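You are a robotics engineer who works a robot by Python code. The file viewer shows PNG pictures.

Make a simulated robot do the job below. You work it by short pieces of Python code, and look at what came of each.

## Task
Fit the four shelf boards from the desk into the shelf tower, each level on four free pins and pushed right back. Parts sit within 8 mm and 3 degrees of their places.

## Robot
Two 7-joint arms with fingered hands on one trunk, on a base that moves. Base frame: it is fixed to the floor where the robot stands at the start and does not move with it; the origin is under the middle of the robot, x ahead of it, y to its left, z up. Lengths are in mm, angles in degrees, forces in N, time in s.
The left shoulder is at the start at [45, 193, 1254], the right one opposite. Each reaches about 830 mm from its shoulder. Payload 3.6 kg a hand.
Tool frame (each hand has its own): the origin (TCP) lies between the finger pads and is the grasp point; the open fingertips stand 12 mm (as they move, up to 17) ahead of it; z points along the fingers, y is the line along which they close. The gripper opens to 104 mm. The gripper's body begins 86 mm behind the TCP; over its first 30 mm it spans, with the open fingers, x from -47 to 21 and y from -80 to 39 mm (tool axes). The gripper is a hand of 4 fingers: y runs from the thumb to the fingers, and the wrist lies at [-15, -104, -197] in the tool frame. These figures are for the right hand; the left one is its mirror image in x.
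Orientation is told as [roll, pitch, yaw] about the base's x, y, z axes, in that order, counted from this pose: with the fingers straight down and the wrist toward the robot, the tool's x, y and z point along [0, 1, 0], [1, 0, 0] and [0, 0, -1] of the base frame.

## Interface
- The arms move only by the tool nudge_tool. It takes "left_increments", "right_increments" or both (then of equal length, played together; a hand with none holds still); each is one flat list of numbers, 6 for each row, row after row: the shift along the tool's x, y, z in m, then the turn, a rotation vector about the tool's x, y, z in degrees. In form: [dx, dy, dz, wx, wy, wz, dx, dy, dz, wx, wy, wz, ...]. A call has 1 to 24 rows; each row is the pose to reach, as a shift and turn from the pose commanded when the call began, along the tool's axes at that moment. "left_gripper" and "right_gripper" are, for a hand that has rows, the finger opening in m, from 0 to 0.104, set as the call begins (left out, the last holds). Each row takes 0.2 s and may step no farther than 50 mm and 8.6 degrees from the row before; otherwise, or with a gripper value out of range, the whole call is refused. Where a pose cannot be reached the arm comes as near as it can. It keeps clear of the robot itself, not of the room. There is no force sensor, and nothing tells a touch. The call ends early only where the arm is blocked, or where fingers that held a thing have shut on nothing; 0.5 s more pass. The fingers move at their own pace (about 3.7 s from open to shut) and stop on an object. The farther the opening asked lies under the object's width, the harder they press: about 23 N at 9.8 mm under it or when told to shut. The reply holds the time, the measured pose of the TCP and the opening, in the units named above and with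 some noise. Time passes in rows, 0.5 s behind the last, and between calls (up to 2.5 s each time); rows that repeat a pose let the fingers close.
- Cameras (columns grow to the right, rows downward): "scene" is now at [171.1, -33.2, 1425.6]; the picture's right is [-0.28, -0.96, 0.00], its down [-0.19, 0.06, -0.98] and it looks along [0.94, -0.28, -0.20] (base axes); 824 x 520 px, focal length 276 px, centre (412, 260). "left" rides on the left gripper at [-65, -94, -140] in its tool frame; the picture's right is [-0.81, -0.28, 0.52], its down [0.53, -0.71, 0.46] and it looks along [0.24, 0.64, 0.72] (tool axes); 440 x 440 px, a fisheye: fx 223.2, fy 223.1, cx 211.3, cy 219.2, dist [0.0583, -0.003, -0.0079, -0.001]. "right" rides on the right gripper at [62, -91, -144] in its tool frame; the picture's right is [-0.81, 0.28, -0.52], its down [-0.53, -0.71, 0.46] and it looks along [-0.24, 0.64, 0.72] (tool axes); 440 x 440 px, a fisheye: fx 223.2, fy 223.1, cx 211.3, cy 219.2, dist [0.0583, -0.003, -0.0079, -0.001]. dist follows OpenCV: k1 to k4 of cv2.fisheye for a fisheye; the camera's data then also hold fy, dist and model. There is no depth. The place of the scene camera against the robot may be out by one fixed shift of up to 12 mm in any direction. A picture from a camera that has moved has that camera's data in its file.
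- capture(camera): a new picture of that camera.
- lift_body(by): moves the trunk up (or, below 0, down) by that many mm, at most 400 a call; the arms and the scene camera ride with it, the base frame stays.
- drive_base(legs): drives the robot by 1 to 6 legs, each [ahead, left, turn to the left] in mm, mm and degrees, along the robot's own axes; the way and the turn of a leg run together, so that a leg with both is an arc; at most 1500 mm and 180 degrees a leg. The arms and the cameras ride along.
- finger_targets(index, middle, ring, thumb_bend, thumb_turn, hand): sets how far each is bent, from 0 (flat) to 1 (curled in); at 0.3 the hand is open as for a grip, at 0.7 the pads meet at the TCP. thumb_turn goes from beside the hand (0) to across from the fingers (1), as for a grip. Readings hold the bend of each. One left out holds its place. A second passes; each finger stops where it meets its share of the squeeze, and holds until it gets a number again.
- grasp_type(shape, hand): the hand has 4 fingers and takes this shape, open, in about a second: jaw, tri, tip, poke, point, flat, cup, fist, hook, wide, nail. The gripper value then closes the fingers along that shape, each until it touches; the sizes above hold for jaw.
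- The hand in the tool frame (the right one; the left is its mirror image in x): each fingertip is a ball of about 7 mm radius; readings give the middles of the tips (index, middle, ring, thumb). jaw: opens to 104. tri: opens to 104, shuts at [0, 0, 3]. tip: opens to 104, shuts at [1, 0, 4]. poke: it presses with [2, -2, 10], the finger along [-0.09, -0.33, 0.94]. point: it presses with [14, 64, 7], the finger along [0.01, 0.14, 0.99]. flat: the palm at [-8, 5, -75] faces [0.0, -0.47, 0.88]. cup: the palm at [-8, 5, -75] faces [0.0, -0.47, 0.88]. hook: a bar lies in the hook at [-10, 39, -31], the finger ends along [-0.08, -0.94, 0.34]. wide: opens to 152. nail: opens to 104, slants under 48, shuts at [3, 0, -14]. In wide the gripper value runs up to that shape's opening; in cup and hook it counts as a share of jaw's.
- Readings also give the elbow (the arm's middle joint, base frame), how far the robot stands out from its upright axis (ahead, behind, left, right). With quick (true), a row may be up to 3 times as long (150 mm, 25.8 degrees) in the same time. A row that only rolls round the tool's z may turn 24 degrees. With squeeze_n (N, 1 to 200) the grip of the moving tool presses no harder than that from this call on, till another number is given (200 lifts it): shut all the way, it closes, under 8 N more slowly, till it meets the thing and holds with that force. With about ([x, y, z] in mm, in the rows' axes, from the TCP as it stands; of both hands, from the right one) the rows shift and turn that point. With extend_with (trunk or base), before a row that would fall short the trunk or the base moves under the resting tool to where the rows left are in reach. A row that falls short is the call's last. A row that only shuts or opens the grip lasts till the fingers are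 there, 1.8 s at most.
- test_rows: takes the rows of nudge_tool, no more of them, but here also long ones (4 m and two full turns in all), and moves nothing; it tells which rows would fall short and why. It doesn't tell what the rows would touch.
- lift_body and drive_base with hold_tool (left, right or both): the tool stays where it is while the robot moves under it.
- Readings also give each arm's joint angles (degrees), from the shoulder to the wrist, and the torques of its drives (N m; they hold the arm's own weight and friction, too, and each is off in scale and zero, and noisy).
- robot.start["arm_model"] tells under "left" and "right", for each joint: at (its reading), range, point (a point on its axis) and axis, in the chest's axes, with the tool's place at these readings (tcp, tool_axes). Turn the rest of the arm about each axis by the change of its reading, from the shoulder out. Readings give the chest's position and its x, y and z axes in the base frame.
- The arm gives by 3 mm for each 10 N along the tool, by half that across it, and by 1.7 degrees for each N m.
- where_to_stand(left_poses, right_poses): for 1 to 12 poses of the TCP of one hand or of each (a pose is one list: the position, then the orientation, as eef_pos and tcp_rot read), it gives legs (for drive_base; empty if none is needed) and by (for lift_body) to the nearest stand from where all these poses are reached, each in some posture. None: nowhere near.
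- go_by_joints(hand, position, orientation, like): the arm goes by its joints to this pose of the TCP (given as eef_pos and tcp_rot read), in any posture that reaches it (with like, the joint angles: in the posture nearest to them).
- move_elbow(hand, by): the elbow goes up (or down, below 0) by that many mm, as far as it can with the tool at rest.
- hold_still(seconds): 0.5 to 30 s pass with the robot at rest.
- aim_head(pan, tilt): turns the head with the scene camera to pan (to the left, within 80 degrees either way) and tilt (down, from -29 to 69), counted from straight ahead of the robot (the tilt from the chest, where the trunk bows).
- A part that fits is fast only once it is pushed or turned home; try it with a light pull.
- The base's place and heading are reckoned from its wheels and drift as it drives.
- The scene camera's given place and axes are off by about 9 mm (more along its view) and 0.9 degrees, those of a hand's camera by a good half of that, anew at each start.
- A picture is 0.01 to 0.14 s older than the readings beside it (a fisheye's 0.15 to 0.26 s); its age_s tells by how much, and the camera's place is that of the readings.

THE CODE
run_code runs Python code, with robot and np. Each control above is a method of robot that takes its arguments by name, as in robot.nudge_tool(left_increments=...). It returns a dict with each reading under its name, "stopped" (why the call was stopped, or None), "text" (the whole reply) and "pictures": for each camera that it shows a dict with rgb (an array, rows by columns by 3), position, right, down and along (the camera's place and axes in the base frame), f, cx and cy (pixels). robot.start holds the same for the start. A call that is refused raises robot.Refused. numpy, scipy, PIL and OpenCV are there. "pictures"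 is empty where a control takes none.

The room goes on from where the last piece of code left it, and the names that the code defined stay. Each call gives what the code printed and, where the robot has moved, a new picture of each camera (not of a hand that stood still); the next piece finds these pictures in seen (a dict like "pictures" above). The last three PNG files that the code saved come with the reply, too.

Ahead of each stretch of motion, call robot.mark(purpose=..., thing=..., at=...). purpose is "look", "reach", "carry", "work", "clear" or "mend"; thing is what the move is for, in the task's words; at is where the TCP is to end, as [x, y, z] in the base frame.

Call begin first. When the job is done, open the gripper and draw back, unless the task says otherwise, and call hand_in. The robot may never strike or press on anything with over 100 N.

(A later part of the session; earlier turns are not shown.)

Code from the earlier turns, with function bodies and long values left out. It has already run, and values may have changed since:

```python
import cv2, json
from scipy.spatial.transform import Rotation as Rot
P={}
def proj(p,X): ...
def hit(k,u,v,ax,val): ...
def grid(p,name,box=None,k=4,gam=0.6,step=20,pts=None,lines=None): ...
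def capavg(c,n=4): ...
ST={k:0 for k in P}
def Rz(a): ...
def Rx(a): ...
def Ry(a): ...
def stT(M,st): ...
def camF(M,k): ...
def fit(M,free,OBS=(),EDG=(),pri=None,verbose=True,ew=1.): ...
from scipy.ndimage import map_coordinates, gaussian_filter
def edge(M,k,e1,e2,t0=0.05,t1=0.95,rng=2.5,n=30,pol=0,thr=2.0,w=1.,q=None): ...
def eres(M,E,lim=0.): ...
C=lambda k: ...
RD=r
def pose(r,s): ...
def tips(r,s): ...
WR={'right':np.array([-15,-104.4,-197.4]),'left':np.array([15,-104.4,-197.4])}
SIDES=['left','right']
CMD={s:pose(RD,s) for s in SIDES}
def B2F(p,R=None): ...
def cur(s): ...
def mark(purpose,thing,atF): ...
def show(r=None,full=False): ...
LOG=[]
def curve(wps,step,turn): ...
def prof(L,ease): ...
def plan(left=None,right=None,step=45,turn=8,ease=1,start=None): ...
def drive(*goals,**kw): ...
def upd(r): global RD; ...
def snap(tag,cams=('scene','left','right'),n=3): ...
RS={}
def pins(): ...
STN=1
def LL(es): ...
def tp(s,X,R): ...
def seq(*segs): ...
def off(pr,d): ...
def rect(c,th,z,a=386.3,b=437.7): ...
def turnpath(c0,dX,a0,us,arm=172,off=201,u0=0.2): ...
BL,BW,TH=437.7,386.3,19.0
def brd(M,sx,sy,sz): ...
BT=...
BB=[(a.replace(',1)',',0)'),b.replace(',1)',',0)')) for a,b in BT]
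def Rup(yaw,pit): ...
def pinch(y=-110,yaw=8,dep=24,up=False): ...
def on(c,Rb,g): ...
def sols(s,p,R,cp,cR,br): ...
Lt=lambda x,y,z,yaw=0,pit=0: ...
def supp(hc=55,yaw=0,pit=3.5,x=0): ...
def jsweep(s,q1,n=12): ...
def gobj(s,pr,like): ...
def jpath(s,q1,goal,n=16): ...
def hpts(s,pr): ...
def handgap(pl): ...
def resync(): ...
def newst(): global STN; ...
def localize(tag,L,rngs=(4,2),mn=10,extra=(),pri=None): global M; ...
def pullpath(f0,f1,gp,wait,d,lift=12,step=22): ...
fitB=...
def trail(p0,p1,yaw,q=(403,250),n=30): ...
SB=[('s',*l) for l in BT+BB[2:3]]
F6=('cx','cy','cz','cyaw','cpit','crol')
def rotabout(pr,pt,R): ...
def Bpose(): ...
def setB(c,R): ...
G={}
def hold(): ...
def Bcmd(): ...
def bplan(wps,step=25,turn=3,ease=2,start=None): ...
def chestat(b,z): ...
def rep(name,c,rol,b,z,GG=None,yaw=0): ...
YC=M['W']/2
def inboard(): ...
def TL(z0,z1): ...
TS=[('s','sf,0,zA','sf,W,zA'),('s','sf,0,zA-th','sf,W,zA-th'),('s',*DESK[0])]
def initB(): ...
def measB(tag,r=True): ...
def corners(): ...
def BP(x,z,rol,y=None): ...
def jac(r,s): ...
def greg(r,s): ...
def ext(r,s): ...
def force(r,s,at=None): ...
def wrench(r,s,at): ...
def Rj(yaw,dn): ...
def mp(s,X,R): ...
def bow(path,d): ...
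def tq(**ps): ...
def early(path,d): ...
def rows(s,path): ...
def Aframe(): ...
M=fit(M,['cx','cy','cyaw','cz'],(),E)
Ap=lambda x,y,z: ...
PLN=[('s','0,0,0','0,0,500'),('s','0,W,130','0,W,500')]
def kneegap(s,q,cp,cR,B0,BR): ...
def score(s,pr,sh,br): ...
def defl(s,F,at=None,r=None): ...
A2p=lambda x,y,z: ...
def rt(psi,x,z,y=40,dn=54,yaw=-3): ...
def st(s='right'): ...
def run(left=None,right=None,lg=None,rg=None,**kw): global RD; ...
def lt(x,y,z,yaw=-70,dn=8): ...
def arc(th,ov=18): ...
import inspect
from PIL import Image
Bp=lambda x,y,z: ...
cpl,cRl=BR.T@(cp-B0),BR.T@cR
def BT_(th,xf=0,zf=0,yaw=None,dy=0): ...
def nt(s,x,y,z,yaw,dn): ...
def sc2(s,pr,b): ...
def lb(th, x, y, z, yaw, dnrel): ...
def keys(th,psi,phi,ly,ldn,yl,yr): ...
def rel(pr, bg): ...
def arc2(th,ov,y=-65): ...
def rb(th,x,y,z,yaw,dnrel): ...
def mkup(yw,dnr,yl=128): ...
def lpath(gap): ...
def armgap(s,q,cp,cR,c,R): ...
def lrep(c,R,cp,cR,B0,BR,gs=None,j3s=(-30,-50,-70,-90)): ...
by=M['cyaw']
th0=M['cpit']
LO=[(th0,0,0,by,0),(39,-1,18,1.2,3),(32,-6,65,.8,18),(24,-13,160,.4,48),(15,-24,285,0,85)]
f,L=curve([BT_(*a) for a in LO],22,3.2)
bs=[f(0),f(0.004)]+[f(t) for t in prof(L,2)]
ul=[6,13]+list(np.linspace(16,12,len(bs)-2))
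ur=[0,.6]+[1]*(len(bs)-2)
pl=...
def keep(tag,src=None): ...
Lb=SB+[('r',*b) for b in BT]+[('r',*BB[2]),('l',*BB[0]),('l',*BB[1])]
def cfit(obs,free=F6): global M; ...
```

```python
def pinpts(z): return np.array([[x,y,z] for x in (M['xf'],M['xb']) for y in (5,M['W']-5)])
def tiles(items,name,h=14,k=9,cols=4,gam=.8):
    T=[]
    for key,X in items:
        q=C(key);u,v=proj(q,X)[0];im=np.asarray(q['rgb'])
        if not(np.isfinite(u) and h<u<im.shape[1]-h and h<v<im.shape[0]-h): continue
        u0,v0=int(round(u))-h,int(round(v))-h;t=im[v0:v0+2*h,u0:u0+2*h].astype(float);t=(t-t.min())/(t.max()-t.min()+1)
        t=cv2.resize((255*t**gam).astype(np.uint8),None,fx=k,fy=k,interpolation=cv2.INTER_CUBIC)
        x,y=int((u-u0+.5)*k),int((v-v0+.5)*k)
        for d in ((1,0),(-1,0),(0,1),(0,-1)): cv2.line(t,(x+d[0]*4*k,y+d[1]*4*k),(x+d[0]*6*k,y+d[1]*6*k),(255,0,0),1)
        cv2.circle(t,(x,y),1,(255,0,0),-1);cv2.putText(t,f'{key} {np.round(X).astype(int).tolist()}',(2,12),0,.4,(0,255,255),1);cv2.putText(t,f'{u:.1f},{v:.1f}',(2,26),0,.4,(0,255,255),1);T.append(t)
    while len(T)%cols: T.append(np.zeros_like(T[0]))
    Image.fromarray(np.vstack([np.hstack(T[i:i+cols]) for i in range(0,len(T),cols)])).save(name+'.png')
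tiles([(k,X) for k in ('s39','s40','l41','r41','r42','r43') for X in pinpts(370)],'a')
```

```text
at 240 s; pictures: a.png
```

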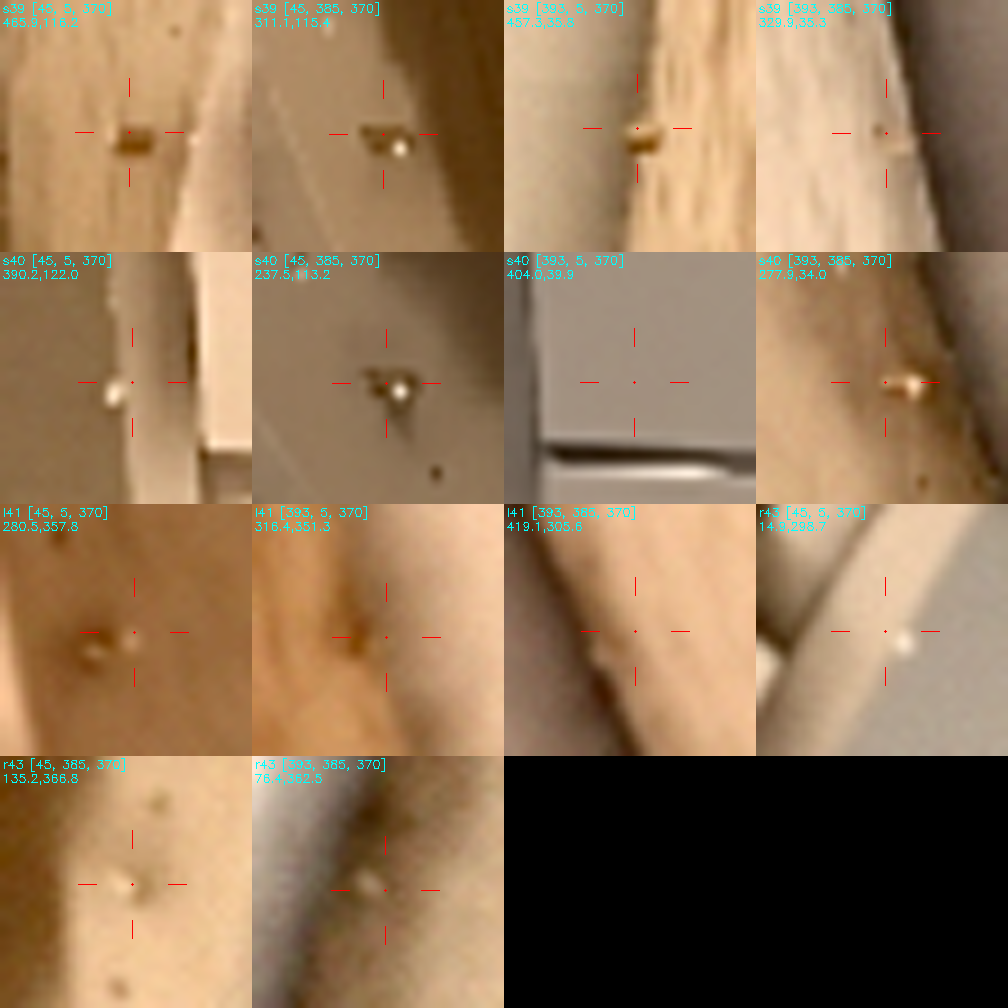

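```python
hold();print(G['left'][0]+G['left'][1]@WR['left'],G['right'][0]+G['right'][1]@WR['right'])
def BI(xf,zf,th,y=None,yaw=0,rol=0):  # board by the middle of its far bottom edge
    R=Rz(yaw)@Ry(th)@Rx(rol);return np.array([xf,YC if y is None else y,zf])-R@[BL/2,0,0],R
c,R=Bpose();pm,Rm=B2F(*pose(RD,'left'));GLm=(R.T@(pm-c),R.T@Rm)
def at(b): 
    D=Rz(b[2]);Bn=np.r_[b[:2],0];return Bn+D@cpl,D@cRl,Bn,D
for th in (8,12):
  for b in [(-870,170,0),(-870,110,0),(-870,60,0)]:
    print('== th',th,b)
    for xf in (-12,150,175):
        c,R=BI(xf,400,th);wr=on(c,R,G['right']);print('  xf',xf,'R',sc2('right',wr,b),((wr[0]+wr[1]@WR['right']-at(b)[2])).round());lrep(c,R,*at(b),gs=GLm,j3s=(-45,-65,-85))
```

```text
hold {'left': array([-61. ,  25.9,  72.5]), 'right': array([-187.2,  -38. ,   13.3])} [-3.4 -4.9  3.3] [-26.8   7.2  56.3]
[-224.558   38.637  -79.745] [-378.818 -109.624  104.198]
== th 8 (-870, 170, 0)
  xf -12 R (-98, None) [281. -85. 586.]
     [ 50  15 -45  87  56  47 137] board 29 knee 12
     [ 61  22 -64  87  74  60 129] board 29 knee 45
     [ 75  26 -84  87  89  74 127] board 9 knee 75
  xf 150 R (25, array([  85.,   36.,  -69.,  119.,   11.,  -64., -130.])) [443. -85. 586.]
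     [ 78   4 -47  48  53  49 157] board 29 knee 101
     [ 84   8 -66  48  74  56 152] board 29 knee 132
     [ 92  10 -86  48  93  65 151] board 26 knee 164
  xf 175 R (25, array([  88.,   35.,  -69.,  114.,   14.,  -62., -131.])) [468. -85. 586.]
     [ 83   0 -46  34  48  52 164] board 29 knee 129
     [ 88   3 -66  34  70  57 160] board 29 knee 148
     [ 94   4 -85  34  89  63 159] board 28 knee 169
== th 8 (-870, 110, 0)
  xf -12 R (8, array([  47.,   18.,  -61.,  136.,  -21.,  -80., -147.])) [281. -25. 586.]
     [ 48  23 -43  91  58  47 142] board 29 knee 34
     [ 61  32 -63  91  76  61 134] board 29 knee 61
     [ 77  35 -87  91  90  76 132] board 9 knee 87
  xf 150 R (25, array([  84.,   24.,  -68.,  114.,    7.,  -70., -132.])) [443. -25. 586.]
     [ 75  12 -45  53  51  47 161] board 29 knee 105
     [ 82  16 -65  53  73  55 156] board 29 knee 142
     [ 91  19 -85  53  91  64 154] board 27 knee 179
  xf 175 R (25, array([  86.,   23.,  -67.,  109.,    9.,  -67., -133.])) [468. -25. 586.]
     [ 81   8 -45  42  48  49 167] board 29 knee 123
     [ 86  12 -65  42  69  55 162] board 29 knee 151
     [ 93  14 -85  42  89  62 160] board 29 knee 179
== th 8 (-870, 60, 0)
  xf -12 R (15, array([  64.,   14.,  -77.,  129.,  -20.,  -88., -132.])) [281.  25. 586.]
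     [ 50  33 -46  93  63  52 145] board 29 knee 65
     [ 61  39 -63  93  76  62 140] board 27 knee 85
     [ 74  42 -82  93  87  73 138] board 16 knee 102
  xf 150 R (25, array([  83.,   14.,  -67.,  108.,    3.,  -72., -134.])) [443.  25. 586.]
     [ 75  18 -46  55  53  47 165] board 29 knee 125
     [ 83  23 -67  55  74  56 160] board 29 knee 164
     [ 90  25 -83  55  88  63 159] board 28 knee 192
  xf 175 R (25, array([  85.,   13.,  -66.,  103.,    5.,  -70., -135.])) [468.  25. 586.]
     [ 80  15 -47  45  50  49 171] board 29 knee 136
     [ 85  18 -62  45  66  54 167] board 29 knee 159
     [ 93  20 -83  45  86  62 165] board 29 knee 189
== th 12 (-870, 170, 0)
  xf -12 R (-98, None) [295. -85. 626.]
     [ 49  16 -45  95  67  42 126] board 29 knee 20
     [ 62  25 -63  95  83  56 121] board 29 knee 56
     [ 77  29 -84  95  96  72 121] board 15 knee 86
  xf 150 R (23, array([  74.,   27.,  -48.,  121.,   18.,  -76., -149.])) [457. -85. 626.]
     [ 76   7 -47  59  64  41 146] board 29 knee 100
     [ 84  13 -66  59  84  51 142] board 29 knee 141
     [ 94  15 -86  59 101  61 143] board 29 knee 183
  xf 175 R (25, array([  93.,   34.,  -67.,  116.,   24.,  -67., -133.])) [482. -85. 626.]
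     [ 81   4 -47  49  59  42 153] board 29 knee 120
     [ 88   9 -66  49  80  50 148] board 29 knee 152
     [ 96  11 -85  49  98  58 148] board 29 knee 186
== th 12 (-870, 110, 0)
  xf -12 R (4, array([  53.,   15.,  -60.,  140.,  -13.,  -91., -148.])) [295. -25. 626.]
     [ 51  28 -47  99  73  45 130] board 29 knee 50
     [ 61  34 -63  99  84  57 127] board 29 knee 72
     [ 79  38 -87  99  96  73 127] board 14 knee 100
  xf 150 R (25, array([  89.,   23.,  -66.,  115.,   16.,  -76., -132.])) [457. -25. 626.]
     [ 74  15 -44  64  61  38 152] board 29 knee 110
     [ 83  21 -64  64  82  49 147] board 29 knee 156
     [ 93  23 -85  64  99  60 147] board 29 knee 200
  xf 175 R (25, array([  91.,   23.,  -66.,  110.,   19.,  -72., -134.])) [482. -25. 626.]
     [ 79  12 -44  55  57  39 157] board 29 knee 123
     [ 86  17 -64  55  79  48 152] board 29 knee 162
     [ 95  19 -85  55  97  57 152] board 29 knee 200
== th 12 (-870, 60, 0)
  xf -12 R (11, array([  69.,   12.,  -75.,  133.,  -11.,  -97., -131.])) [295.  25. 626.]
     [ 49  35 -45 100  73  46 136] board 29 knee 75
     [ 61  42 -62 100  84  58 133] board 29 knee 97
     [ 75  45 -82 100  93  70 133] board 22 knee 111
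  xf 150 R (25, array([  88.,   13.,  -65.,  109.,   12.,  -78., -134.])) [457.  25. 626.]
     [ 74  21 -45  65  62  39 157] board 29 knee 134
     [ 84  27 -66  65  82  49 152] board 29 knee 181
     [ 92  29 -83  65  95  58 152] board 29 knee 211
  xf 175 R (25, array([  90.,   13.,  -64.,  104.,   14.,  -75., -136.])) [482.  25. 626.]
     [ 79  19 -46  57  59  39 162] board 29 knee 142
     [ 87  24 -67  57  80  49 157] board 29 knee 182
     [ 94  25 -83  57  93  56 157] board 29 knee 211
at 240 s; pictures: none, as the robot has not moved
```

```python
G['right']=(G['right'][0]+[1.5,0,-1],pinch(-35,26,39,True)[1])
c,R=Bpose();pp=c+R@G['right'][0]
R1=Rz(-1.5)@Ry(13.5)@Rx(1);c1=pp+[0,0,3]-R1@G['right'][0]
pl=plan(**{s:[on(c1,R1,G[s])] for s in SIDES},step=12,turn=3);print(len(pl['left']),tq(**pl),c1+R1@[BL/2,193,TH])
goal=BI(-22,402,10,rol=0.5)
mark('carry','shelf board',on(*goal,G['right'])[0])
if tq(**pl)=='ok' and run(**pl):
    st('left')
    if drive([-880,80,0]): show()
```

```text
4 ok [-16.291 253.66  318.219]
t 241.5 err [-3.2 -2.4 -9.3] [ 1.   3.9 -0.8] tau [10.4 -0.   7.3  7.2 -2.1  4.2 -0.2] F [ 6.4 -0.7 17.8] tips [[223.1, 105.8, 331.1], [226.1, 80.3, 328.8], [211.8, 61.7, 333.1], [107.1, 247.8, 362.1]] [0.0, 0.0, 0.0, 0.04, 0.0]
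t 244.5 stopped None base [-881.3   82.7    0.2] chest [-733.   81.  789.] bow 47.6 travel [0.0, 536.0] out [614.0, 289.0, 445.0, 278.0]
  left [-344.8  252.4  420.1] err [-3.2 -2.2 -9.3] [ 1.3  3.8 -0.8] w 169.6 bend [0.0, 0.0, 0.0, 0.03, 0.01] elbow [-689.  449.  515.] 
      q [51.6, 38.8, -62.1, 84.1, 63.7, 62.9, 153.0] tq [16.72, 4.95, 10.59, 11.69, -2.98, 5.22, -0.11]
  right [-482.8  204.   402.3] err [ 3.3  0.1 -0.7] [-0.2  0.2  0. ] w 15.8 bend [0.63, 0.62, 0.62, 0.67, 1.0] elbow [-587. -135.  490.] 
      q [73.3, 9.2, -96.0, 119.8, -14.8, -93.9, -100.2] tq [4.45, -5.1, 2.63, 6.38, -0.61, 0.27, 0.05]
at 245 s; pictures: scene, right, left
```

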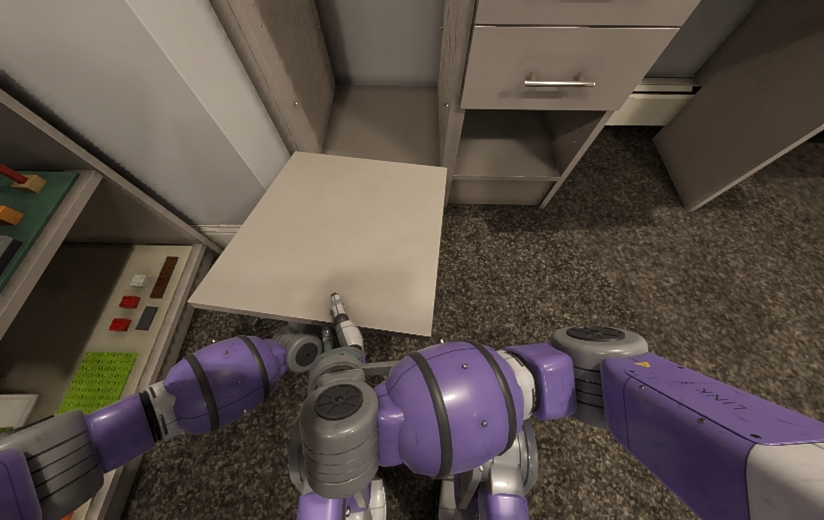

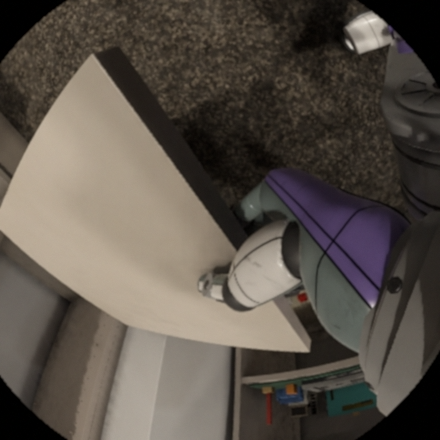

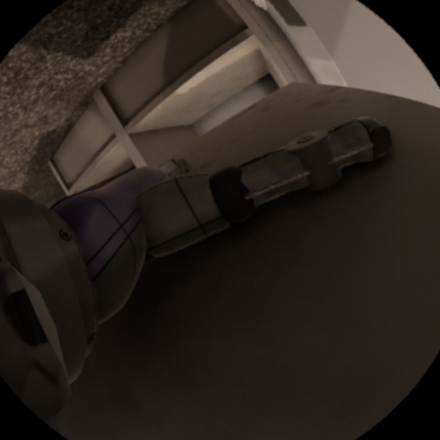

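```python
newst();keep('44')
M.update(zb0=120.,xdr=-19.,zdr=400.,ydr=-21.,zdr2=548.)
print(hit(C('s39'),600,41,0,-19))
LOW=[('s','0,0,380','0,0,620'),('s','0,W,380','0,W,620'),('s','D,0,130','D,0,420'),('s','D,W,130','D,W,420'),('s','D,0,zb0','D,W,zb0'),('s','xdr,ydr,zdr','xdr,-400,zdr'),('s','xdr,ydr,zdr','xdr,ydr,540')]
E=[e for t in ('39','40') for e in (edge(M,l[0]+t,*l[1:],rng=2.5) for l in LOW if not(t=='40' and l[1]=='D,0,130')) if e and len(e[3])>=10]
M=fit(M,['zb0','xdr','zdr','ydr'],(),E,pri={'xdr':(-19,2)});eres(M,E,.3)
E=localize('44',LOW,rngs=(3,2,1.5))
def initH():
    p,Rh=cur('right');R=Rh@G['right'][1].T;setB(p-R@G['right'][0],R)
initH();print({k:round(M[k],1) for k in F6})
cfit([('s44',(-1,1,1),(188,301)),('s44',(-1,-1,1),(431,332)),('s44',(1,-1,1),(447,168)),('s44',(1,1,1),(295,152)),('r44',(-1,-1,1),(94,54)),('r44',(1,1,1),(124,325)),('r44',(-1,1,1),(309,351))])
Lb=SB+[('r',*b) for b in BT]+[('r',*BB[2])]
E=fitB('44',Lb,free=F6,rngs=(2,1.5),pri={k:(M[k],s) for k,s in zip(F6,(8,8,6,2,2,2))});inboard();corners()
grid(C('s44'),'a',(170,0,620,350),k=3,lines=LL(BT+[l[1:] for l in LOW]),pts=pinpts(366))
```

```text
[ -19.  -185.3  564.7]
zb0=120.00±300.00; xdr=-19.53±1.39; zdr=402.60±1.29; ydr=-22.91±0.40 rms 0.5
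s39 0,0,380 | 0,0,620 26 0.99 0.22
s39 0,W,380 | 0,W,620 18 -0.59 0.05
s39 D,0,130 | D,0,420 26 0.85 0.19
s39 D,W,130 | D,W,420 29 0.44 0.09
s40 0,W,380 | 0,W,620 18 0.08 0.56
s40 D,W,130 | D,W,420 16 0.88 0.16
s40 xdr,ydr,zdr | xdr,-400,zdr 29 0.24 0.26
yaw9=-8.29±0.10; ox9=435.62±0.84; oy9=-85.60±0.47 rms 0.38
s44 0,0,380 | 0,0,620 11 -0.76 0.19
{'cx': np.float64(-309.6), 'cy': np.float64(216.6), 'cz': np.float64(348.6), 'cyaw': np.float64(-5.1), 'cpit': np.float64(13.4), 'crol': np.float64(0.9)}
cx=-305.56±0.88; cy=215.68±0.56; cz=345.06±1.64; cyaw=-6.13±0.23; cpit=13.61±0.27; crol=-0.10±0.42 rms 1.47
cx=-307.12±0.36; cy=216.84±0.29; cz=347.03±0.49; cyaw=-5.58±0.13; cpit=13.39±0.09; crol=0.17±0.17 rms 0.48
s44 brd(M,1,1,1) | brd(M,-1,1,1) 30 -0.52 0.32
s44 brd(M,1,-1,1) | brd(M,-1,-1,1) 22 -0.61 0.69
left [[19.6, 14.4, -2.5], [26.3, -9.8, -4.1], [11.6, -30.3, -3.4], [-113.0, 142.2, -6.2]]
right [[-180.5, -41.1, -4.0], [-185.9, -27.6, -5.0], [-197.3, -15.6, -5.1], [-183.3, -36.3, 23.4]]
hn [[-8.3, 104.9, -1.5], [14.1, 116.1, -4.6], [37.1, 105.9, -3.4], [-107.2, -49.9, 11.0]] cam [-186.   111.3  -37.9] wrist [-233.1   40.4  -80.9]
gaps rear L/R 1.6 3.4 front L/R -39.8 44.8 | rear X [ -76.3 -114.2] front X [-500.1 -537.9] | bottom z RL,RR,FL,FR [296.9 295.8 398.3 397.2]
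at 245 s; pictures: a.png
```

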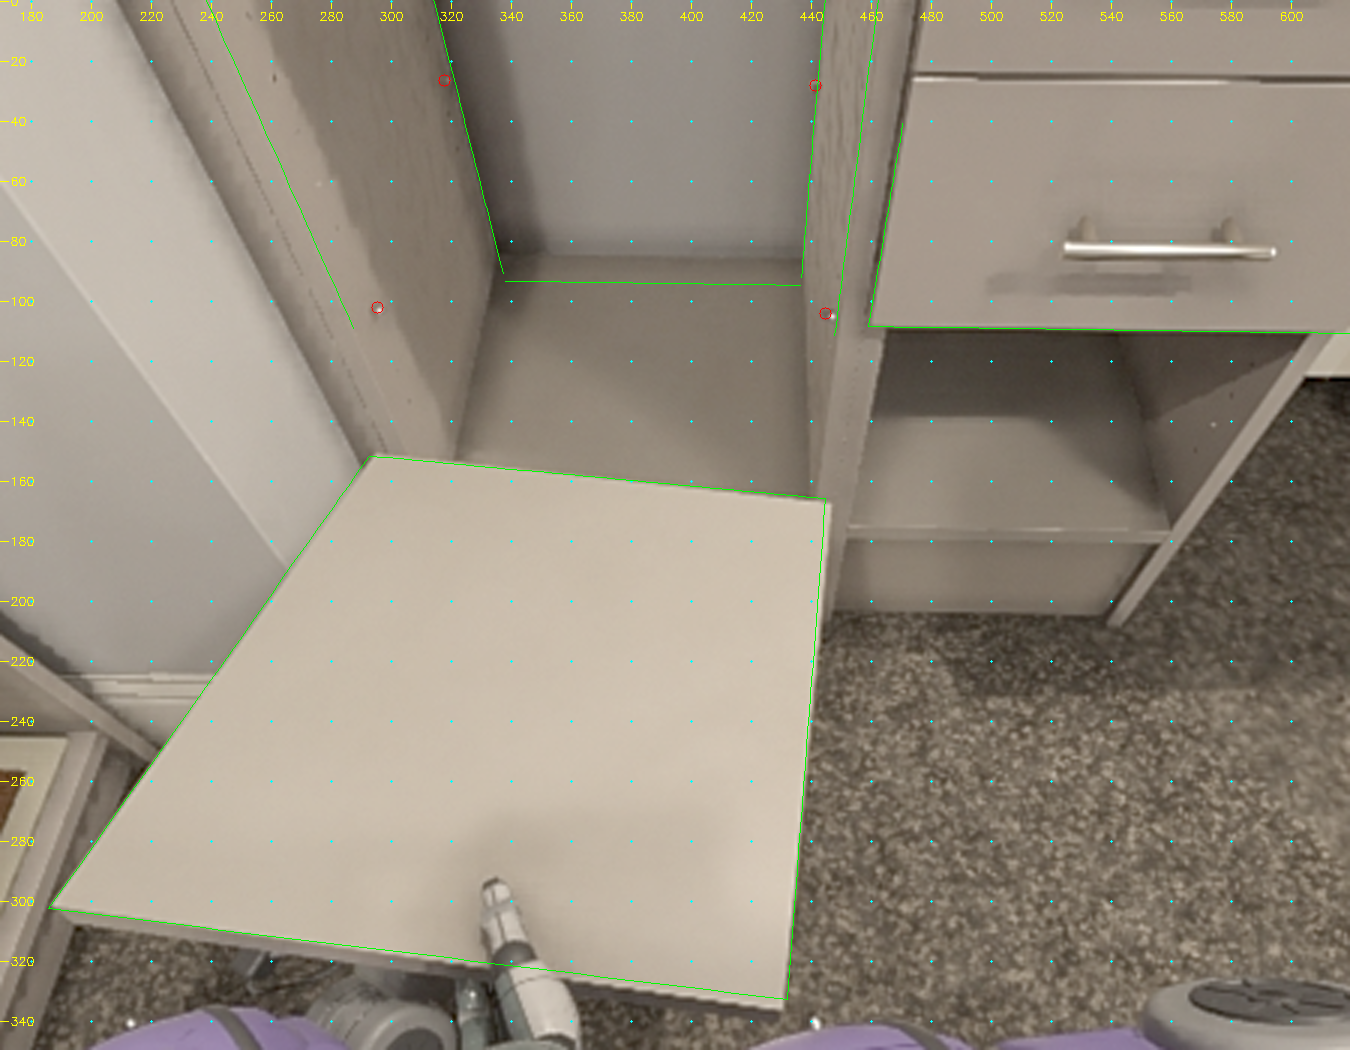

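```python
M['cy']-=1;M['cyaw']-=.2
hold()
pl=bplan([BI(-18,404,9)],step=25,turn=2.5);print(len(pl['left']),tq(**pl))
if tq(**pl)=='ok' and run(**pl):
    show();snap('45');initH()
    E=localize('45',LOW,rngs=(2,1.5))
    E=fitB('45',Lb,free=F6,rngs=(3,2,1.5),pri={k:(M[k],s) for k,s in zip(F6,(4,4,4,1,1,1))});inboard();corners()
    grid(C('s45'),'a',(240,50,480,160),k=6,lines=LL(BT+[l[1:] for l in LOW]),pts=pinpts(366))
    grid(C('s45'),'b',(240,50,480,160),k=6,gam=1)
```

```text
hold {'left': array([-60. ,  26.9,  70.3]), 'right': array([-188.1,  -39.8,   12.9])} [-2.7 -5.4  4.3] [-26.8   7.2  56.3]
7 ok
t 246.7 stopped None base [-884.2   69.     0.8] chest [-736.   69.  789.] bow 47.6 travel [0.0, 536.0] out [687.0, 289.0, 428.0, 330.0]
  left [-281.3  217.2  496.4] err [  1.2  -4.6 -20.7] [ 1.8  6.6 -1.3] w 168.2 bend [0.0, 0.0, 0.0, 0.0, 0.01] elbow [-673.  420.  512.] 
      q [55.5, 34.3, -53.4, 93.5, 73.3, 51.2, 137.2] tq [19.41, 3.47, 11.3, 12.66, -3.42, 4.07, -0.19]
  right [-413.2  155.6  479.2] err [ 4.8  0.4 -1.2] [-0.3  0.2  0.1] w 15.8 bend [0.63, 0.62, 0.62, 0.67, 1.0] elbow [-534. -192.  532.] 
      q [84.7, 18.9, -86.2, 132.1, -1.2, -92.2, -110.4] tq [7.1, -2.54, 4.21, 6.57, -0.62, 0.5, 0.03]
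  ! left joints allow a turn about the tool's z of [70.0, -20.0]
  ! right joints allow a turn about the tool's z of [130.0, -70.0]
yaw9=-8.15±0.10; ox9=434.92±0.85; oy9=-86.61±0.51 rms 0.17
cx=-238.12±0.76; cy=198.53±0.51; cz=435.00±0.98; cyaw=0.11±0.19; cpit=11.73±0.14; crol=-0.26±0.30 rms 0.41
left [[26.7, 16.3, -9.3], [33.2, -7.0, -7.2], [18.8, -27.1, -8.0], [-107.3, 141.2, -13.1]]
right [[-172.6, -43.8, -8.9], [-179.7, -28.3, -10.2], [-191.1, -16.4, -10.8], [-177.9, -39.0, 19.2]]
hn [[-12.5, 104.5, 0.8], [8.9, 115.8, 2.0], [31.6, 105.8, 2.1], [-107.1, -52.0, 10.8]] cam [-178.4  111.1  -45.1] wrist [-226.    41.5  -89.6]
gaps rear L/R -2.2 5.8 front L/R -1.4 5.0 | rear X [-24.4 -23.3] front X [-453.  -451.8] | bottom z RL,RR,FL,FR [389.6 391.4 478.6 480.4]
at 247 s; pictures: scene, right, left, a.png, b.png
```

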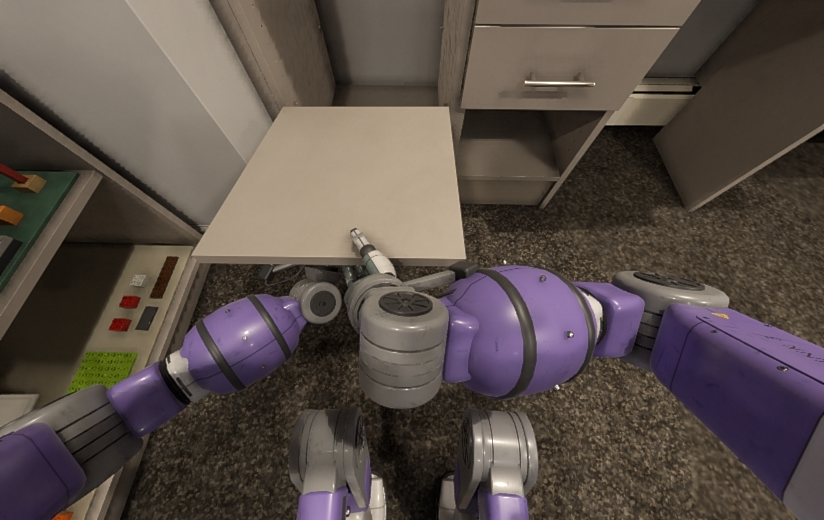

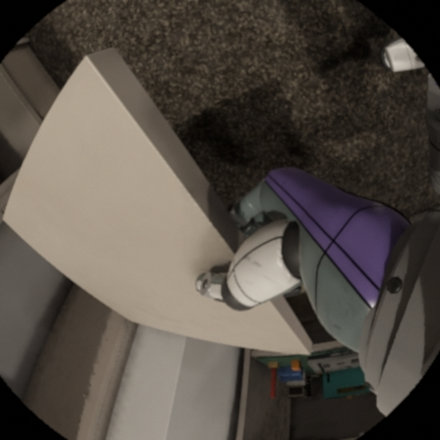

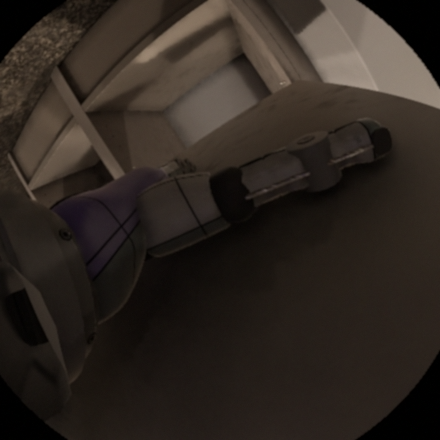

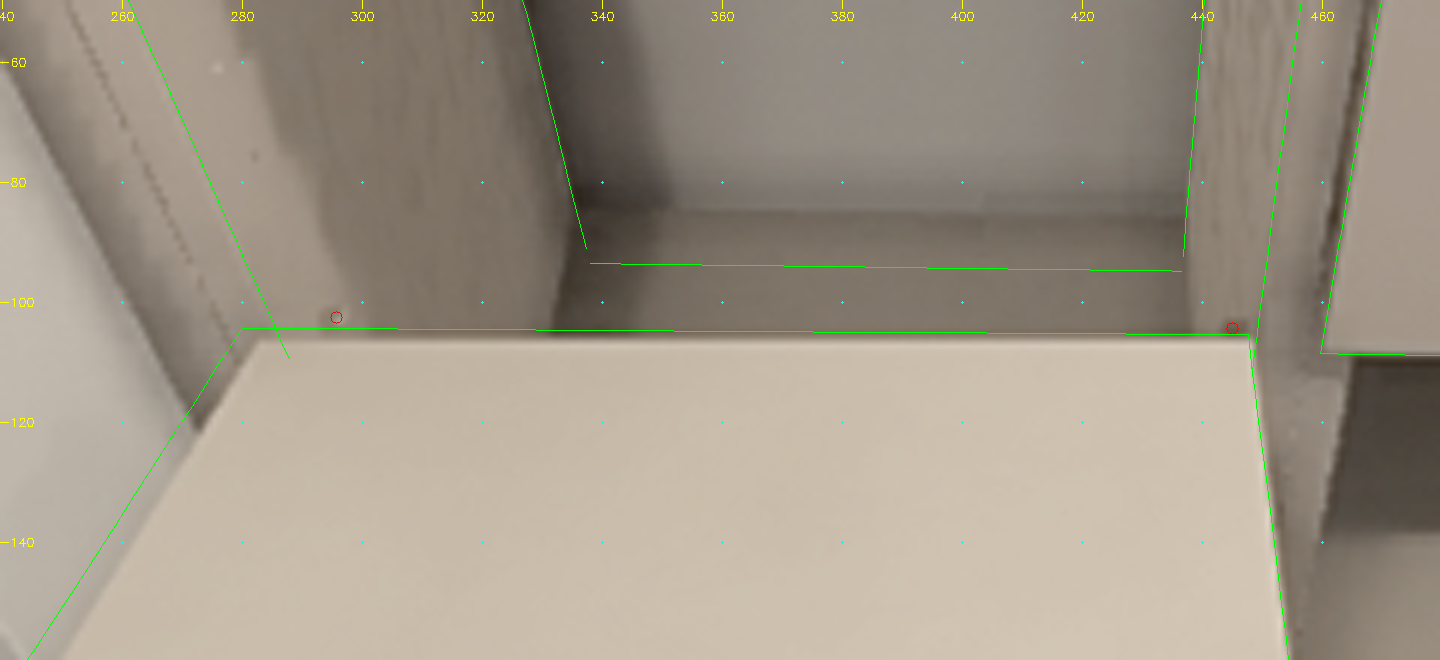

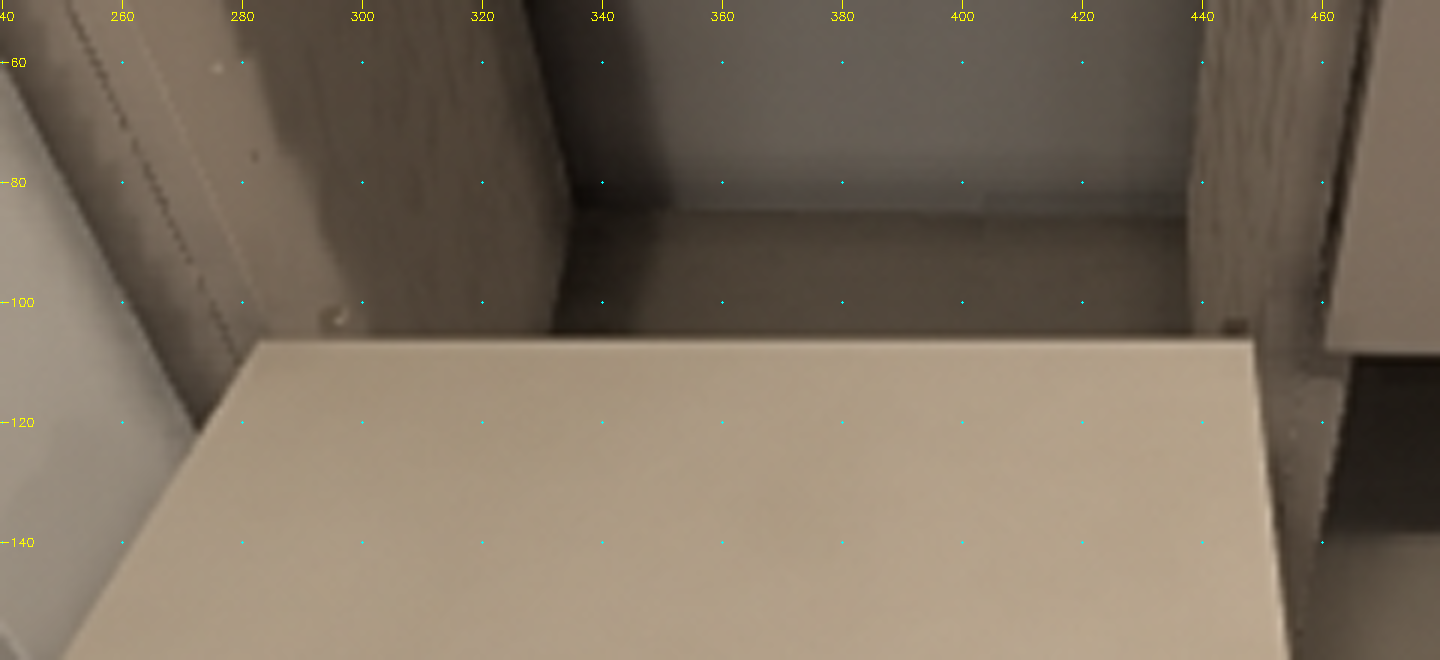

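```python
rD=[r for r in LOG if abs(r['t']-244.5)<.05][-1]
for s,e,w in (('left',[-3.2,-2.2,-9.3],[1.3,3.8,-.8]),('right',[3.3,.1,-.7],[-.2,.2,0])):
    Q,o=stT(M,8);D=Rot.from_rotvec(np.radians(Q@w)).as_matrix();pm=pose(rD,s)[0];pc=pm-Q@e
    CMD[s]=(pm+D@(CMD[s][0]-pc),D@CMD[s][1])
def ride(r):
    global RD
    RD=r;LOG.append(r);resync()
    if r['stopped']: print('STOPPED',r['stopped'])
    return not r['stopped']
show()
cfit([('s45',(-1,1,1),(192,256)),('s45',(-1,-1,1),(465.5,260)),('s45',(1,-1,1),(448.3,106.3)),('s45',(1,1,1),(282.7,106.2))])
PB=lambda *s:{k:(M[k],v) for k,v in zip(F6,s)}
E=fitB('45',SB[:4],free=F6,rngs=(2,1.5),pri=PB(10,10,10,3,3,3));inboard();corners()
grid(C('r45'),'b',(0,20,340,400),k=3,lines=LL(BT+BB[2:3]+[l[1:] for l in LOW]),pts=pinpts(366))
grid(C('l45'),'c',(40,0,440,300),k=3,lines=LL(BB+[('0,0,150','0,0,400'),('0,W,150','0,W,400')]+[l[1:] for l in LOW[2:4]]),pts=pinpts(366))
grid(C('s45'),'a',(180,80,480,290),k=5,lines=LL(BT+BB[2:3]+[l[1:] for l in LOW]),pts=np.r_[pinpts(366),B2F(tips(RD,'right'))[3:]])
```

```text
t 246.7 stopped None base [-883.5   72.2    0.7] chest [-735.   71.  789.] bow 47.6 travel [0.0, 536.0] out [687.0, 289.0, 428.0, 330.0]
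  left [-280.2  219.   496.4] err [-1.   0.4 -6.4] [ 0.6  2.8 -0.5] w 168.2 bend [0.0, 0.0, 0.0, 0.0, 0.01] elbow [-671.  423.  512.] 
      q [55.5, 34.3, -53.4, 93.5, 73.3, 51.2, 137.2] tq [19.41, 3.47, 11.3, 12.66, -3.42, 4.07, -0.19]
  right [-412.2  157.7  479.2] err [ 1.2 -0.  -0.4] [-0.1 -0.   0.1] w 15.8 bend [0.63, 0.62, 0.62, 0.67, 1.0] elbow [-534. -189.  532.] 
      q [84.7, 18.9, -86.2, 132.1, -1.2, -92.2, -110.4] tq [7.1, -2.54, 4.21, 6.57, -0.62, 0.5, 0.03]
  ! left joints allow a turn about the tool's z of [70.0, -20.0]
  ! right joints allow a turn about the tool's z of [130.0, -70.0]
cx=-233.94±0.94; cy=196.87±0.71; cz=425.23±1.09; cyaw=-0.13±0.19; cpit=10.97±0.20; crol=-0.65±0.33 rms 0.2
cx=-234.26±0.89; cy=196.92±0.45; cz=427.39±1.02; cyaw=-0.15±0.18; cpit=11.40±0.15; crol=-0.77±0.31 rms 0.08
left [[21.2, 18.0, -2.6], [27.9, -5.3, -0.7], [13.6, -25.5, -1.6], [-113.3, 142.3, -4.6]]
right [[-177.8, -43.0, -1.5], [-184.9, -27.6, -2.7], [-196.4, -15.7, -3.1], [-182.9, -38.5, 26.6]]
hn [[-12.5, 104.5, 0.8], [8.9, 115.8, 2.0], [31.6, 105.8, 2.1], [-107.1, -52.0, 10.8]] cam [-184.5  112.2  -36.4] wrist [-232.    42.7  -81.2]
gaps rear L/R 0.2 3.2 front L/R -0.9 4.4 | rear X [-19.7 -19.7] front X [-448.8 -448.8] | bottom z RL,RR,FL,FR [381.6 386.7 468.1 473.2]
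at 247 s; pictures: b.png, c.png, a.png
```

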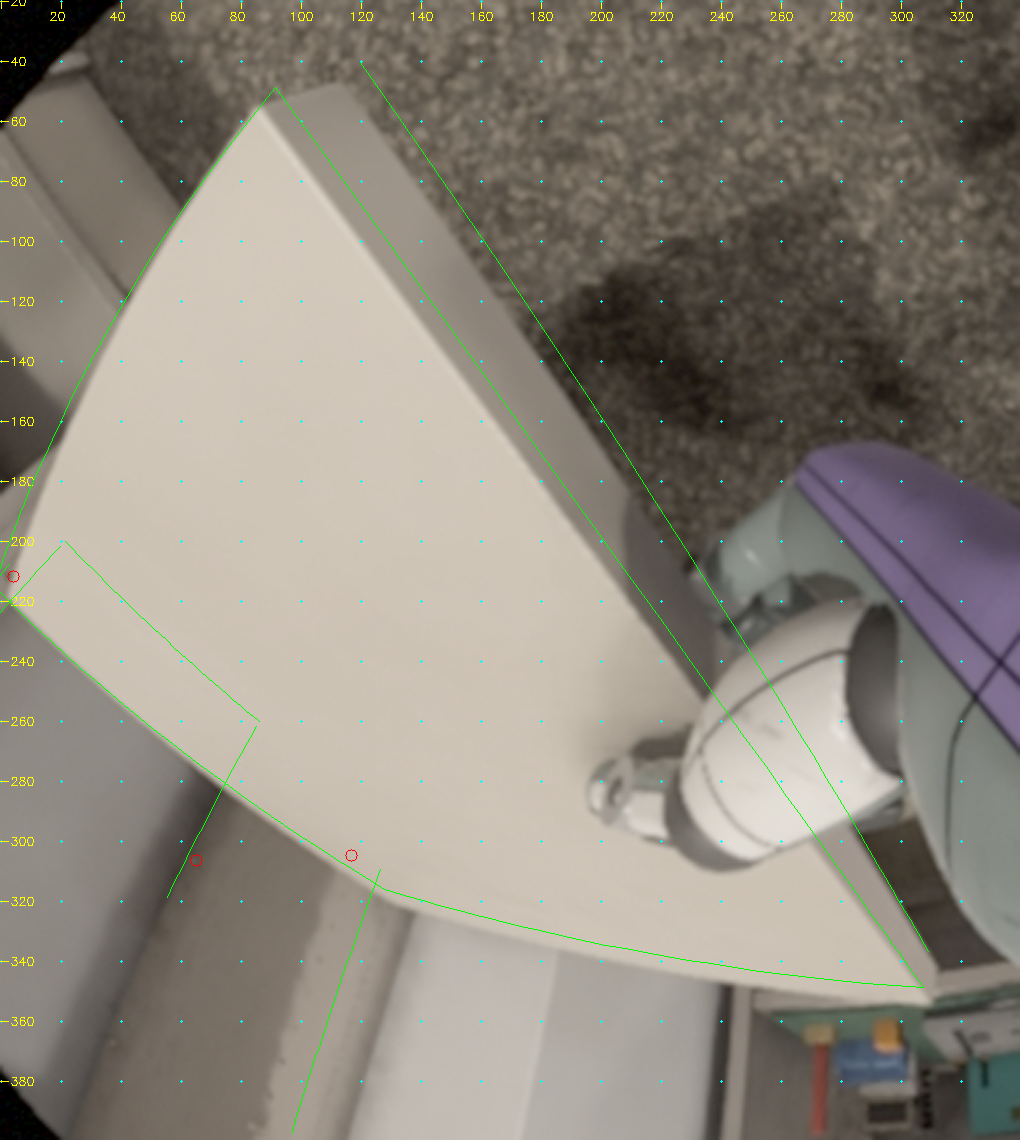

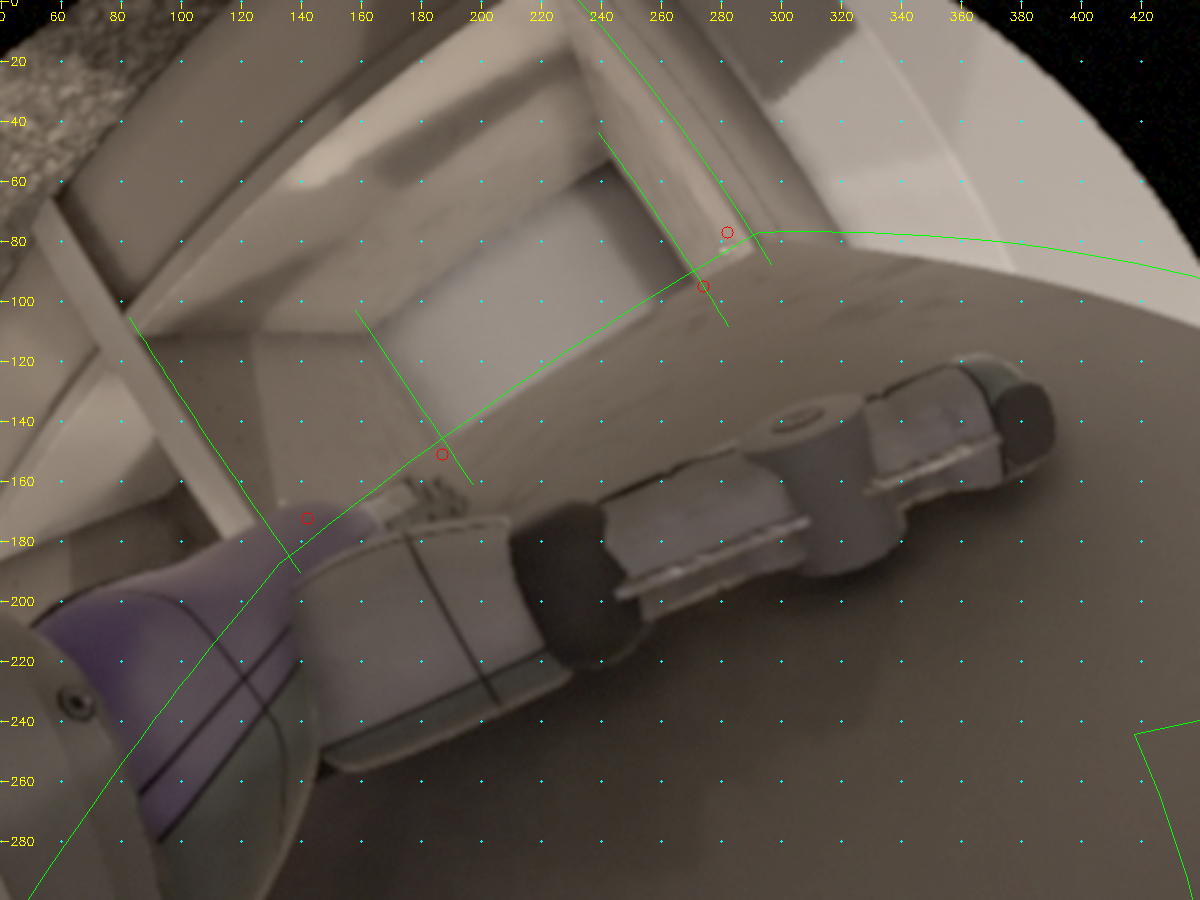

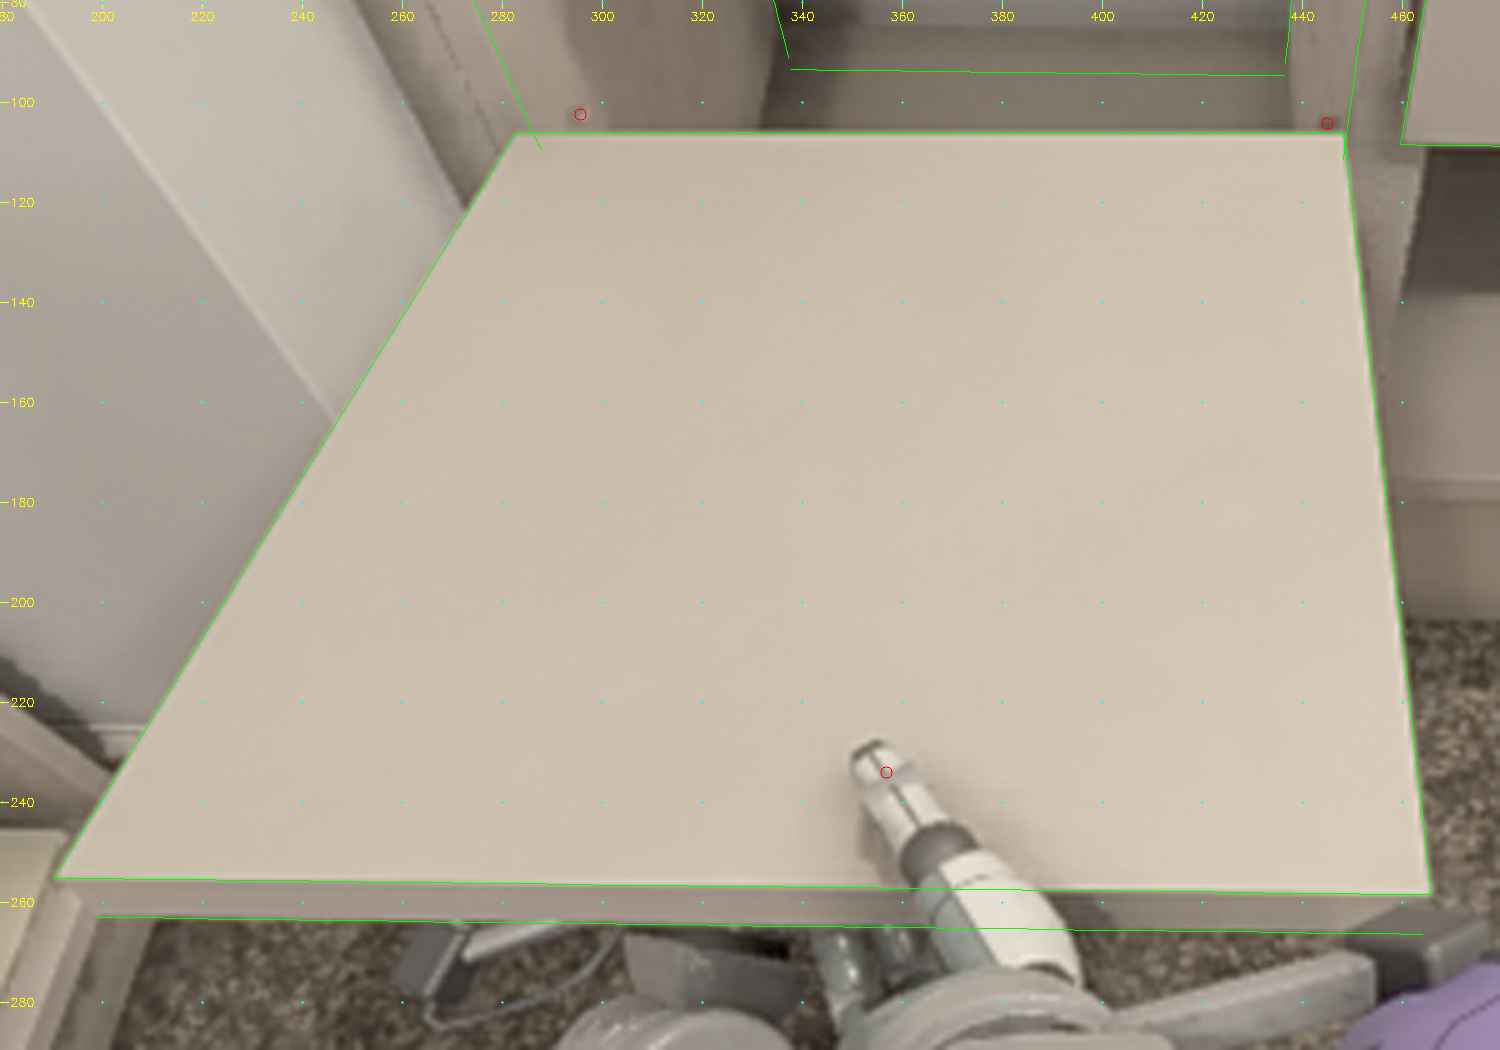

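```python
def wallprof(keys,z0,z1,name='a'):
    img=np.full((330*len(keys),1400,3),255,np.uint8)
    for j,k in enumerate(keys):
        q=C(k);g=np.asarray(q['rgb'],float).mean(2)
        for i,(ya,yb,y0) in enumerate(((M['W']+45,M['W']-25,M['W']),(25,-45,0))):
            ys=np.linspace(ya,yb,700);zs=np.linspace(z1,z0,150);Y,Z=np.meshgrid(ys,zs);U=proj(q,np.c_[np.zeros(Y.size),Y.ravel(),Z.ravel()])
            v=map_coordinates(g,[U[:,1],U[:,0]],order=3).reshape(Y.shape);pr=v.mean(0)
            img[330*j:330*j+150,700*i:700*i+700]=(255*np.clip((v-pr.min())/(np.ptp(pr)+1),0,1))[...,None].astype(np.uint8)
            pts=np.c_[700*i+np.arange(700),330*j+315-160*(pr-pr.min())/np.ptp(pr)].astype(np.int32);cv2.polylines(img,[pts],False,(0,0,200),1)
            for d in range(-45,46,5):
                x=700*i+int((y0+d-ya)/(yb-ya)*699)
                if 700*i<=x<700*i+700: cv2.line(img,(x,330*j+150),(x,330*j+(320 if d==0 else 160)),(255,0,0),1);cv2.putText(img,str(d),(x-8,330*j+328),0,.35,(0,0,0),1)
    Image.fromarray(img).save(name+'.png')
wallprof(['s45','s44','s39'],410,600)
```

```text
at 247 s; pictures: a.png
```

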